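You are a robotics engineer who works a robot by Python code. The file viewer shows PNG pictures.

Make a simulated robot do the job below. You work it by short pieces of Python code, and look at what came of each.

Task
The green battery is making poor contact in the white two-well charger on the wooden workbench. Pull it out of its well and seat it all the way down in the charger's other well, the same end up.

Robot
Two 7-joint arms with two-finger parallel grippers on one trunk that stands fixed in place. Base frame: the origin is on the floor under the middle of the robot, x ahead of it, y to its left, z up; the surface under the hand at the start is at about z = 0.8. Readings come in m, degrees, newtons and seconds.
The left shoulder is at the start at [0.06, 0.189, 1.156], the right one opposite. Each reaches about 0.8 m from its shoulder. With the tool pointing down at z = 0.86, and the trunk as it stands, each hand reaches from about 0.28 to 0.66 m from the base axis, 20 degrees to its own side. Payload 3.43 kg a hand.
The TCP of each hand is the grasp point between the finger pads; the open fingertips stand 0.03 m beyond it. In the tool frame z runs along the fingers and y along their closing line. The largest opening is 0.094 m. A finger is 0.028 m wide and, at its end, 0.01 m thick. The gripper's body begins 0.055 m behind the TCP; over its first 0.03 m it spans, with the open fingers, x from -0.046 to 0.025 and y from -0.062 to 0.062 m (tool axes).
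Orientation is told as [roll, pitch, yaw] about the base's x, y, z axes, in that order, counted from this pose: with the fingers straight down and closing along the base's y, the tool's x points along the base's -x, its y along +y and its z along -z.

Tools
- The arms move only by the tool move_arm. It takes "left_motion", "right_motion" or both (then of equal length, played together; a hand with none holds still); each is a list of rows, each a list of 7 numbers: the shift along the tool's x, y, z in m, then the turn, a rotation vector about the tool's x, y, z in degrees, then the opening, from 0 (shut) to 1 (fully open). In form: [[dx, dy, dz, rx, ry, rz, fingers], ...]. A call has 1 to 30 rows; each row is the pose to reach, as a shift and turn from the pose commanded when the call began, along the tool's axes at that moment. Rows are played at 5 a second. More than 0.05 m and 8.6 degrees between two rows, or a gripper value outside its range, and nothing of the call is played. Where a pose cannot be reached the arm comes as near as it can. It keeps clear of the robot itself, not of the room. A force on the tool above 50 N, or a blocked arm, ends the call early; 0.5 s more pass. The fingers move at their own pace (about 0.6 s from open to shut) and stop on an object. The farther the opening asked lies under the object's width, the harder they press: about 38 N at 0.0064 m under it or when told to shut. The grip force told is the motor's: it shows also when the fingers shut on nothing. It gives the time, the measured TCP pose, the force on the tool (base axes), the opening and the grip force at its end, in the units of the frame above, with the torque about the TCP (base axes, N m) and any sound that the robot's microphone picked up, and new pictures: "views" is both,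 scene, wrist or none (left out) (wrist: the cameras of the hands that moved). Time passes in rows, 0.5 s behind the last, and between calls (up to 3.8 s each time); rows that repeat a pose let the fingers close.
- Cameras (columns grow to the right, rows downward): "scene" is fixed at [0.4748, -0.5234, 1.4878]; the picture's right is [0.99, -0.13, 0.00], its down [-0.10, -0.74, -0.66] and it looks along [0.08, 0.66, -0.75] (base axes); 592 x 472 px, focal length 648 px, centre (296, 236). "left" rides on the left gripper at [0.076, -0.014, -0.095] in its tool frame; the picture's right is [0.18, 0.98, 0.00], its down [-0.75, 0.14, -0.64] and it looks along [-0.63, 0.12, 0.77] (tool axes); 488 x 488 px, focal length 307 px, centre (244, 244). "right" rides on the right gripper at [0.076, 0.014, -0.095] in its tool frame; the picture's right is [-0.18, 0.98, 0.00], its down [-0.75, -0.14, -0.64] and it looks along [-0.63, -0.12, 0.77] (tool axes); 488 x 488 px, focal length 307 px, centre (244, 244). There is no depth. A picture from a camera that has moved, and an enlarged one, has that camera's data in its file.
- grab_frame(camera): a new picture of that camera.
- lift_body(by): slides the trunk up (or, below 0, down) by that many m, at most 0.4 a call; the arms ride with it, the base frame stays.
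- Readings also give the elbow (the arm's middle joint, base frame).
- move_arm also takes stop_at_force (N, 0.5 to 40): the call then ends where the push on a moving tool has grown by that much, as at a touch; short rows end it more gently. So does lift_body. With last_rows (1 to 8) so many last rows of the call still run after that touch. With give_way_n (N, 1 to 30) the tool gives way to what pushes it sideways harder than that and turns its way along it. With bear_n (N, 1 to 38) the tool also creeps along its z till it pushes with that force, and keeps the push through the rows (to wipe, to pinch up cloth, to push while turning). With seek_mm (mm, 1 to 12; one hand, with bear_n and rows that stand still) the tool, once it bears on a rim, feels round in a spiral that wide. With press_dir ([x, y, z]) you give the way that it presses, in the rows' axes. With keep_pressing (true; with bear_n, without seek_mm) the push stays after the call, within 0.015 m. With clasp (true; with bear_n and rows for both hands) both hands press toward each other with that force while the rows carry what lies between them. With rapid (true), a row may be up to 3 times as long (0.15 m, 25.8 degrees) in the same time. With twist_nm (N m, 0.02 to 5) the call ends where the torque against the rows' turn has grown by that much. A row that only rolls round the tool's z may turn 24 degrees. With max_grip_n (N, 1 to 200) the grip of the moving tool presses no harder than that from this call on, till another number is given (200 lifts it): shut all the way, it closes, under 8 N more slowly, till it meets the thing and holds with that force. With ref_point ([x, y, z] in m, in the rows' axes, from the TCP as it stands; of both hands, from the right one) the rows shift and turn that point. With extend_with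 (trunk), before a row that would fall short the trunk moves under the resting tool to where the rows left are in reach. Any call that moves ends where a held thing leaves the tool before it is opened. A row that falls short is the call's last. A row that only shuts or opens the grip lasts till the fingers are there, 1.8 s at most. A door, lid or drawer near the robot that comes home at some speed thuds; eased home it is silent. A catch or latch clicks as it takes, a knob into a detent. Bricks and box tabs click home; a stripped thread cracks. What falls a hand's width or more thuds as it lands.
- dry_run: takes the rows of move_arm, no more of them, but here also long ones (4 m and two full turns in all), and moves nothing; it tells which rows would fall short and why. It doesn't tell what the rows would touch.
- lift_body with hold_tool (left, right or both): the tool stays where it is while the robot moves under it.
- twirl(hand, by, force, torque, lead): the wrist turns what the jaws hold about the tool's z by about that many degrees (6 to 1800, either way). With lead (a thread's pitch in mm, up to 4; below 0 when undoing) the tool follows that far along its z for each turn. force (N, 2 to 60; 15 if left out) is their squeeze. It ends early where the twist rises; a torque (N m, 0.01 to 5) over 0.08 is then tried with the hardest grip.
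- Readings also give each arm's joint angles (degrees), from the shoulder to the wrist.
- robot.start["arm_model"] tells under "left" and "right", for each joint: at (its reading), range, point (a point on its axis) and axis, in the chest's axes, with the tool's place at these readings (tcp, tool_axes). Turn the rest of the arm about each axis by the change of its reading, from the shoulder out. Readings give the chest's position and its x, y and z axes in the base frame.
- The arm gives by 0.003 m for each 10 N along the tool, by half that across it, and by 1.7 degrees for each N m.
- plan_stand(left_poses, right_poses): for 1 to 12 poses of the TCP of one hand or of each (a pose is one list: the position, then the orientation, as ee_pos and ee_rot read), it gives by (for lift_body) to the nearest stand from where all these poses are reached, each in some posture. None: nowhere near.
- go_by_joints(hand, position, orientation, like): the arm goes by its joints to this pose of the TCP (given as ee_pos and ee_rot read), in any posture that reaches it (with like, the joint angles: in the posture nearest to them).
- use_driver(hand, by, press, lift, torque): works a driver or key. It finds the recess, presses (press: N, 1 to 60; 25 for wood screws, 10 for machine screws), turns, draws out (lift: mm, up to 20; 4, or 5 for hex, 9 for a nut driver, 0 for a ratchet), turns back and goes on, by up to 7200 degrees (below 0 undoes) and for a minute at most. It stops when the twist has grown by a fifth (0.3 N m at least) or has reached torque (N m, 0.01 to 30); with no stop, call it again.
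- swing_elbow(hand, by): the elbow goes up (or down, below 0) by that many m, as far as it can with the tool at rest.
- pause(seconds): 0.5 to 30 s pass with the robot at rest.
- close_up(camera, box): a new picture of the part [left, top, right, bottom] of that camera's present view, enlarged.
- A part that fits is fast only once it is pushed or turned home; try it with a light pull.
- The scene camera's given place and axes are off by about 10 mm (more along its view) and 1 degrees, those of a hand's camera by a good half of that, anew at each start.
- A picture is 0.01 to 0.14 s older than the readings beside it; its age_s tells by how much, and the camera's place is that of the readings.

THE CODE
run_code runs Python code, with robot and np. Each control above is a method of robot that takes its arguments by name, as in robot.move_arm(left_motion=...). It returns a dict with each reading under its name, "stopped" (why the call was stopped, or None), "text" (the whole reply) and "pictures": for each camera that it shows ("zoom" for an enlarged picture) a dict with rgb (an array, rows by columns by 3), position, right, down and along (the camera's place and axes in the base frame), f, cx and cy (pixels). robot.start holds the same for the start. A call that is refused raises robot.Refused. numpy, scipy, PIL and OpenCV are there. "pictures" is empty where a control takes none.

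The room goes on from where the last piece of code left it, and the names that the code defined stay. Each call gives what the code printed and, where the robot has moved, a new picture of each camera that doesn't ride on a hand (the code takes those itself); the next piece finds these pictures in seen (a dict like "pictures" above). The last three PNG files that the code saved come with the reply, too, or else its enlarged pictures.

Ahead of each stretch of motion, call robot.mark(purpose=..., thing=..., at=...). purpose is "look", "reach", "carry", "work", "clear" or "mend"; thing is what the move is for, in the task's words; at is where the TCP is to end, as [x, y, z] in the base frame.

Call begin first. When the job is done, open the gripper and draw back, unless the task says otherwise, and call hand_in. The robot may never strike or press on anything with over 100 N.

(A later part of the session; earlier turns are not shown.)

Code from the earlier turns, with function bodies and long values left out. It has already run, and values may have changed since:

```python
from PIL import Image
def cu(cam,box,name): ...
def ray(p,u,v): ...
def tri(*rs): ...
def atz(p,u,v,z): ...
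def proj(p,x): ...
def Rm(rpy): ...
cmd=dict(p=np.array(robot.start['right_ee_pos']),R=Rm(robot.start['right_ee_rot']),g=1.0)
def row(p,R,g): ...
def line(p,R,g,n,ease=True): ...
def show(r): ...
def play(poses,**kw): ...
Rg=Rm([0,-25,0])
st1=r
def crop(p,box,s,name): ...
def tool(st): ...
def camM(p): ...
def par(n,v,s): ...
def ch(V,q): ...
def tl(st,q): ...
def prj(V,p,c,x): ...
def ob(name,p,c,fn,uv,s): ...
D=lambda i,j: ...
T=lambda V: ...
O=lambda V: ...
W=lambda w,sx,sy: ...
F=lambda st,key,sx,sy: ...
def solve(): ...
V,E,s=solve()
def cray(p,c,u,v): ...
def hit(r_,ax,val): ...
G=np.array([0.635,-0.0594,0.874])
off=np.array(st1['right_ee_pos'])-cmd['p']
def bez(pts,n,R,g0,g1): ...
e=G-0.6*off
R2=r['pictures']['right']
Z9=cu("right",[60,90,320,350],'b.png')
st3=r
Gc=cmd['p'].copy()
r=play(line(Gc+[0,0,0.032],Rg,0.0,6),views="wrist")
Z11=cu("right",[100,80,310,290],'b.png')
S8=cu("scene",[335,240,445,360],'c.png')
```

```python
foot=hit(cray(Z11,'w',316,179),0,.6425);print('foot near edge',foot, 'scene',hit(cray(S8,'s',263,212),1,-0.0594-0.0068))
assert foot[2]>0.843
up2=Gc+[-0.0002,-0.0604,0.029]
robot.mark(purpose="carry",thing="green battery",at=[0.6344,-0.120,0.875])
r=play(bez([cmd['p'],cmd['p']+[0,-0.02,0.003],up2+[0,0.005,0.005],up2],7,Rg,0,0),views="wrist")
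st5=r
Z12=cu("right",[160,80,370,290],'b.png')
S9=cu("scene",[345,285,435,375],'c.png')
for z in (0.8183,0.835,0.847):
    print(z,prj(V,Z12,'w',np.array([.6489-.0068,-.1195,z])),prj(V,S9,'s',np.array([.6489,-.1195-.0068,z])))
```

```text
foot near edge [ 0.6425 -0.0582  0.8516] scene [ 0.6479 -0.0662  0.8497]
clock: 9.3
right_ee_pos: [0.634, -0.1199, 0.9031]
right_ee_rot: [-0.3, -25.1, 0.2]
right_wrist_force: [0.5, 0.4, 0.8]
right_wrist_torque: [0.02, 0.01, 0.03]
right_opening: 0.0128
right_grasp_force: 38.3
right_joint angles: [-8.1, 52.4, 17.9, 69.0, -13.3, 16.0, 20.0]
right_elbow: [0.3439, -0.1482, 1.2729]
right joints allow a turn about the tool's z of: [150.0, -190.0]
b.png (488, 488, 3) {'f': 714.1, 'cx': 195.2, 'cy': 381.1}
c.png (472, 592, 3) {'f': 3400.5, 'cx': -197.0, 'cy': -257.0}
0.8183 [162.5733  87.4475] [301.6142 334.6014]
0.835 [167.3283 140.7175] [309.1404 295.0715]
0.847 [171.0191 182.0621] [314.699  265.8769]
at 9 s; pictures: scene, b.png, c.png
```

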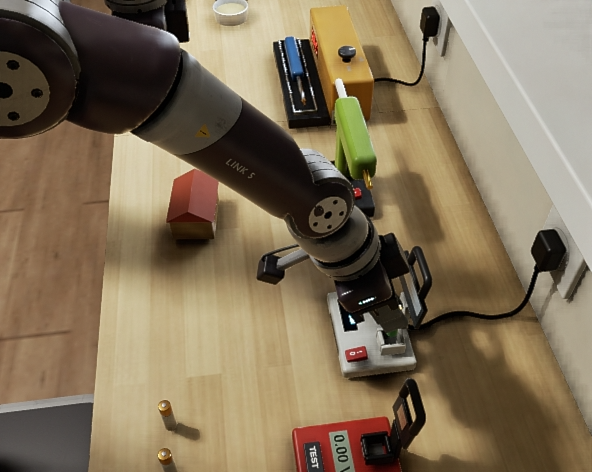

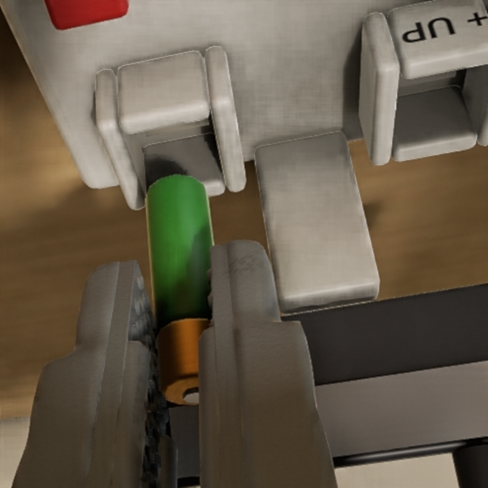

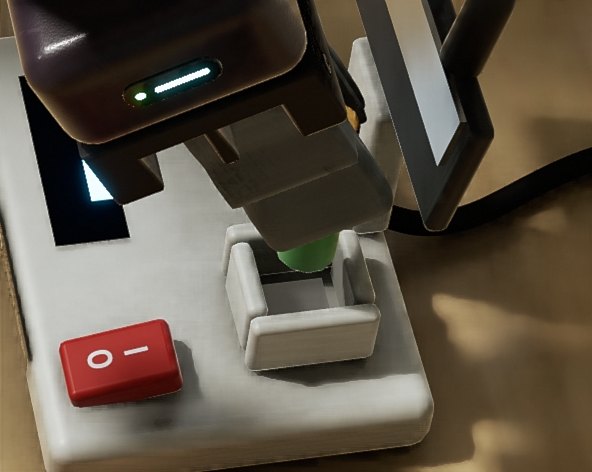

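```python
robot.mark(purpose="carry",thing="green battery",at=[0.635,-0.120,0.874])
p0=cmd['p'].copy()
poses=[(p0+[0.001*min(1,i/2),0,-0.0045*i],Rg,0.0) for i in range(1,6)]+[(p0+[0.001,0,-0.0225-0.002*i],Rg,0.0) for i in range(1,8)]
r=play(poses,stop_at_force=6,views="wrist")
st6=r
Z13=cu("right",[170,130,310,270],'b.png')
S10=cu("scene",[325,285,435,385],'c.png')
```

```text
clock: 11.9
right_ee_pos: [0.636, -0.1185, 0.8753]
right_ee_rot: [-0.3, -25.1, 0.2]
right_wrist_force: [0.3, 0.2, 0.8]
right_wrist_torque: [0.0, -0.01, 0.02]
right_opening: 0.0128
right_grasp_force: 38.0
right_joint angles: [-8.2, 56.3, 18.5, 66.2, -14.9, 14.3, 21.7]
right_elbow: [0.3499, -0.1463, 1.2531]
right joints allow a turn about the tool's z of: [150.0, -190.0]
stopped in row 11 (right hand): the force on the tool changed by as much as was asked; the commanded pose now lies on the row's line, as far along as the tool got
b.png (488, 488, 3) {'f': 1071.2, 'cx': 257.9, 'cy': 397.4}
c.png (472, 592, 3) {'f': 3060.5, 'cx': -100.5, 'cy': -231.3}
at 12 s; pictures: scene, b.png, c.png
```

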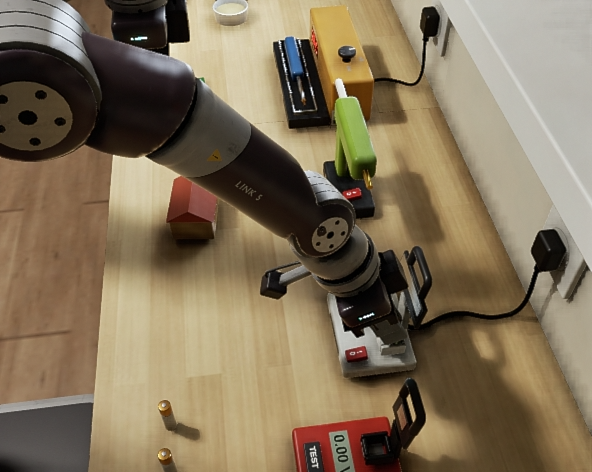

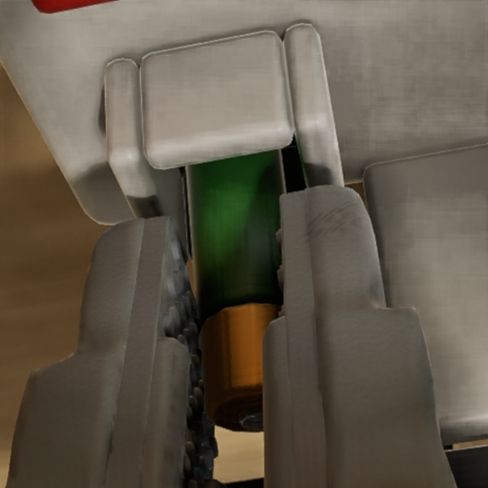

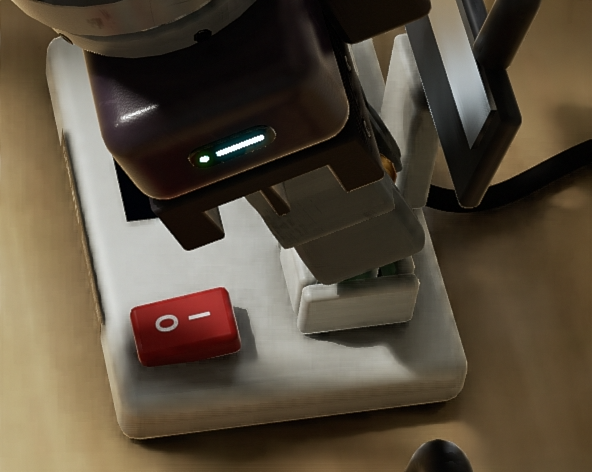

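```python
robot.mark(purpose="work",thing="green battery",at=[0.636,-0.1185,0.875])
r=robot.move_arm(right_motion=[[0,0,0,0,0,0,0]]*5,bear_n=10,press_dir=(Rg.T@np.array([0,0,-1.])).tolist(),views="wrist")
print('\n'.join(l for l in r['text'].split('\n') if not l.startswith(('left','chest','trunk'))))
st7=r
Z14=cu("right",[170,130,310,270],'b.png')
S11=cu("scene",[325,285,435,385],'c.png')
```

```text
clock: 13.1
right_ee_pos: [0.6356, -0.1186, 0.8751]
right_ee_rot: [-0.2, -25.5, 0.2]
right_wrist_force: [-1.7, 0.9, 10.5]
right_mean force: [-1.54, 0.21, 7.98]
right_wrist_torque: [0.03, -0.02, 0.04]
right_opening: 0.0128
right_grasp_force: 37.8
right_joint angles: [-8.1, 56.6, 18.5, 66.0, -14.8, 14.0, 21.4]
right_elbow: [0.3489, -0.1478, 1.25]
right joints allow a turn about the tool's z of: [150.0, -190.0]
b.png (488, 488, 3) {'f': 1071.2, 'cx': 257.9, 'cy': 397.4}
c.png (472, 592, 3) {'f': 3060.5, 'cx': -100.5, 'cy': -231.3}
at 13 s; pictures: scene, b.png, c.png
```

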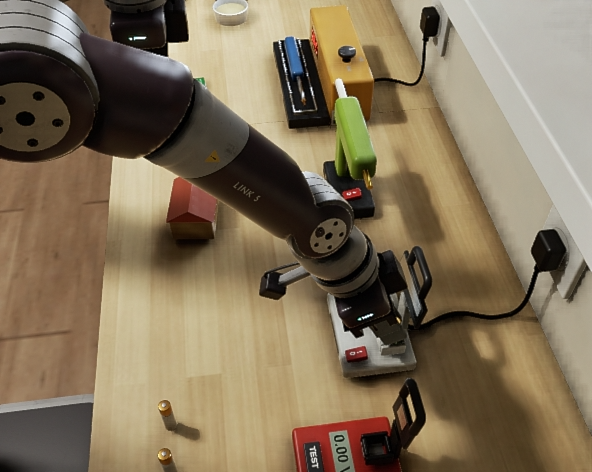

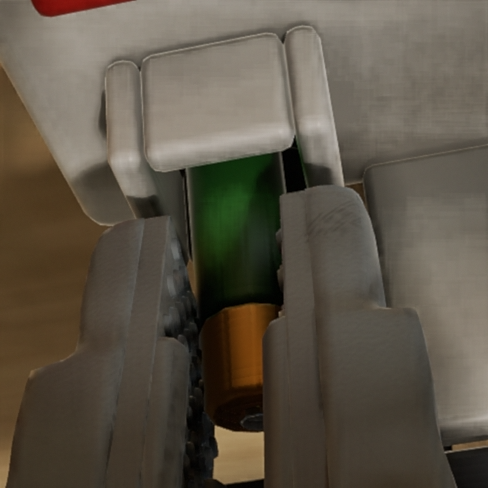

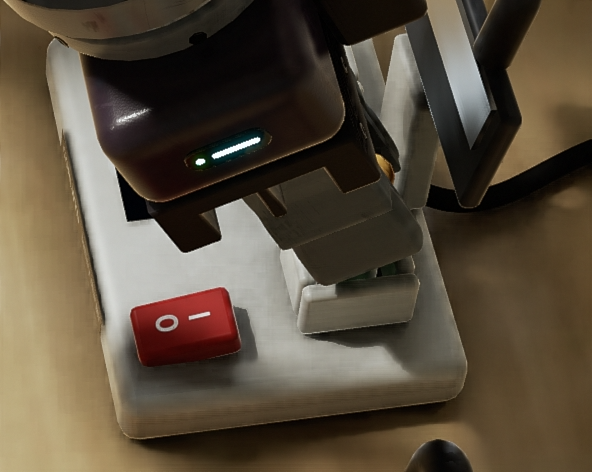

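```python
cmd['p']=np.array(st7['right_ee_pos'])-[0,0,0.001]; p0=cmd['p'].copy()
end=p0+[-0.065,0,0.115]
robot.mark(purpose="clear",thing="green battery",at=end.tolist())
r=play([(p0,Rg,0.42)]+bez([p0,p0+[-0.012,0,0.05],end],8,Rg,0.42,0.6),views="wrist")
st8=r
Z15=cu("right",[150,20,340,210],'b.png')
S12=cu("scene",[360,300,430,364],'c.png')
S13=cu("scene",[315,240,455,390],'a.png')
```

```text
clock: 16.2
right_ee_pos: [0.5701, -0.1203, 0.9867]
right_ee_rot: [-0.1, -25.1, 0.2]
right_wrist_force: [-0.3, -0.1, 0.1]
right_wrist_torque: [0.02, -0.01, 0.02]
right_opening: 0.055
right_grasp_force: 0.1
right_joint angles: [-9.2, 30.3, 22.8, 87.6, -15.3, 14.7, 23.1]
right_elbow: [0.285, -0.1509, 1.3606]
right joints allow a turn about the tool's z of: [150.0, -200.0]
b.png (488, 488, 3) {'f': 789.3, 'cx': 241.4, 'cy': 575.3}
c.png (472, 592, 3) {'f': 4782.0, 'cx': -434.1, 'cy': -472.0}
a.png (472, 592, 3) {'f': 2040.3, 'cx': 15.9, 'cy': -12.6}
at 16 s; pictures: scene, b.png, c.png, a.png
```

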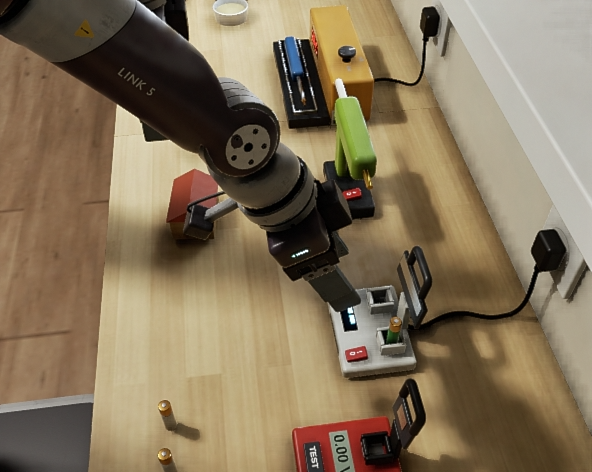

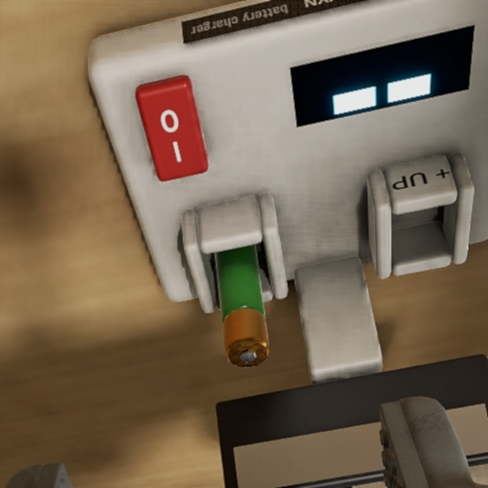

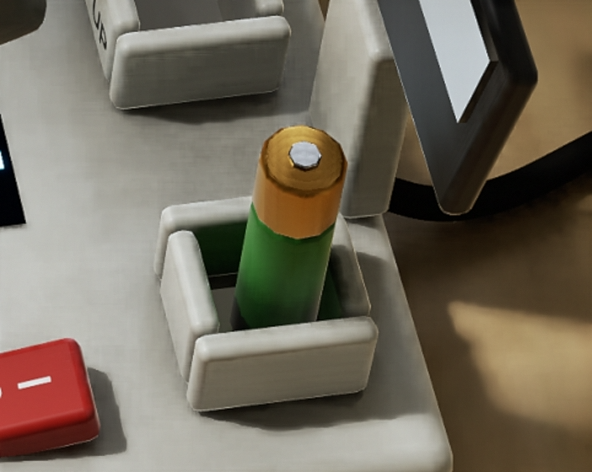

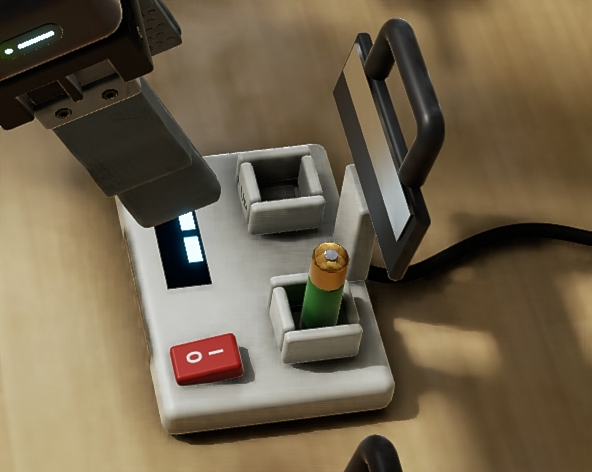

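```python
print('tip now',tri(cray(S12,'s',305,154),cray(Z15,'w',248,357)),'tip before',T(V),'well 2',ch(V,[0,-V['wl'][0],0]))
```

```text
tip now (array([ 0.6514, -0.1197,  0.8674]), [0.00010719533774031895, 0.00010719533774042445]) tip before [ 0.6493 -0.0594  0.8684] well 2 [ 0.6489 -0.1195  0.8183]
at 16 s; pictures: none, as the robot has not moved
```

Request:
hand_in()

```text
Handed in.
```

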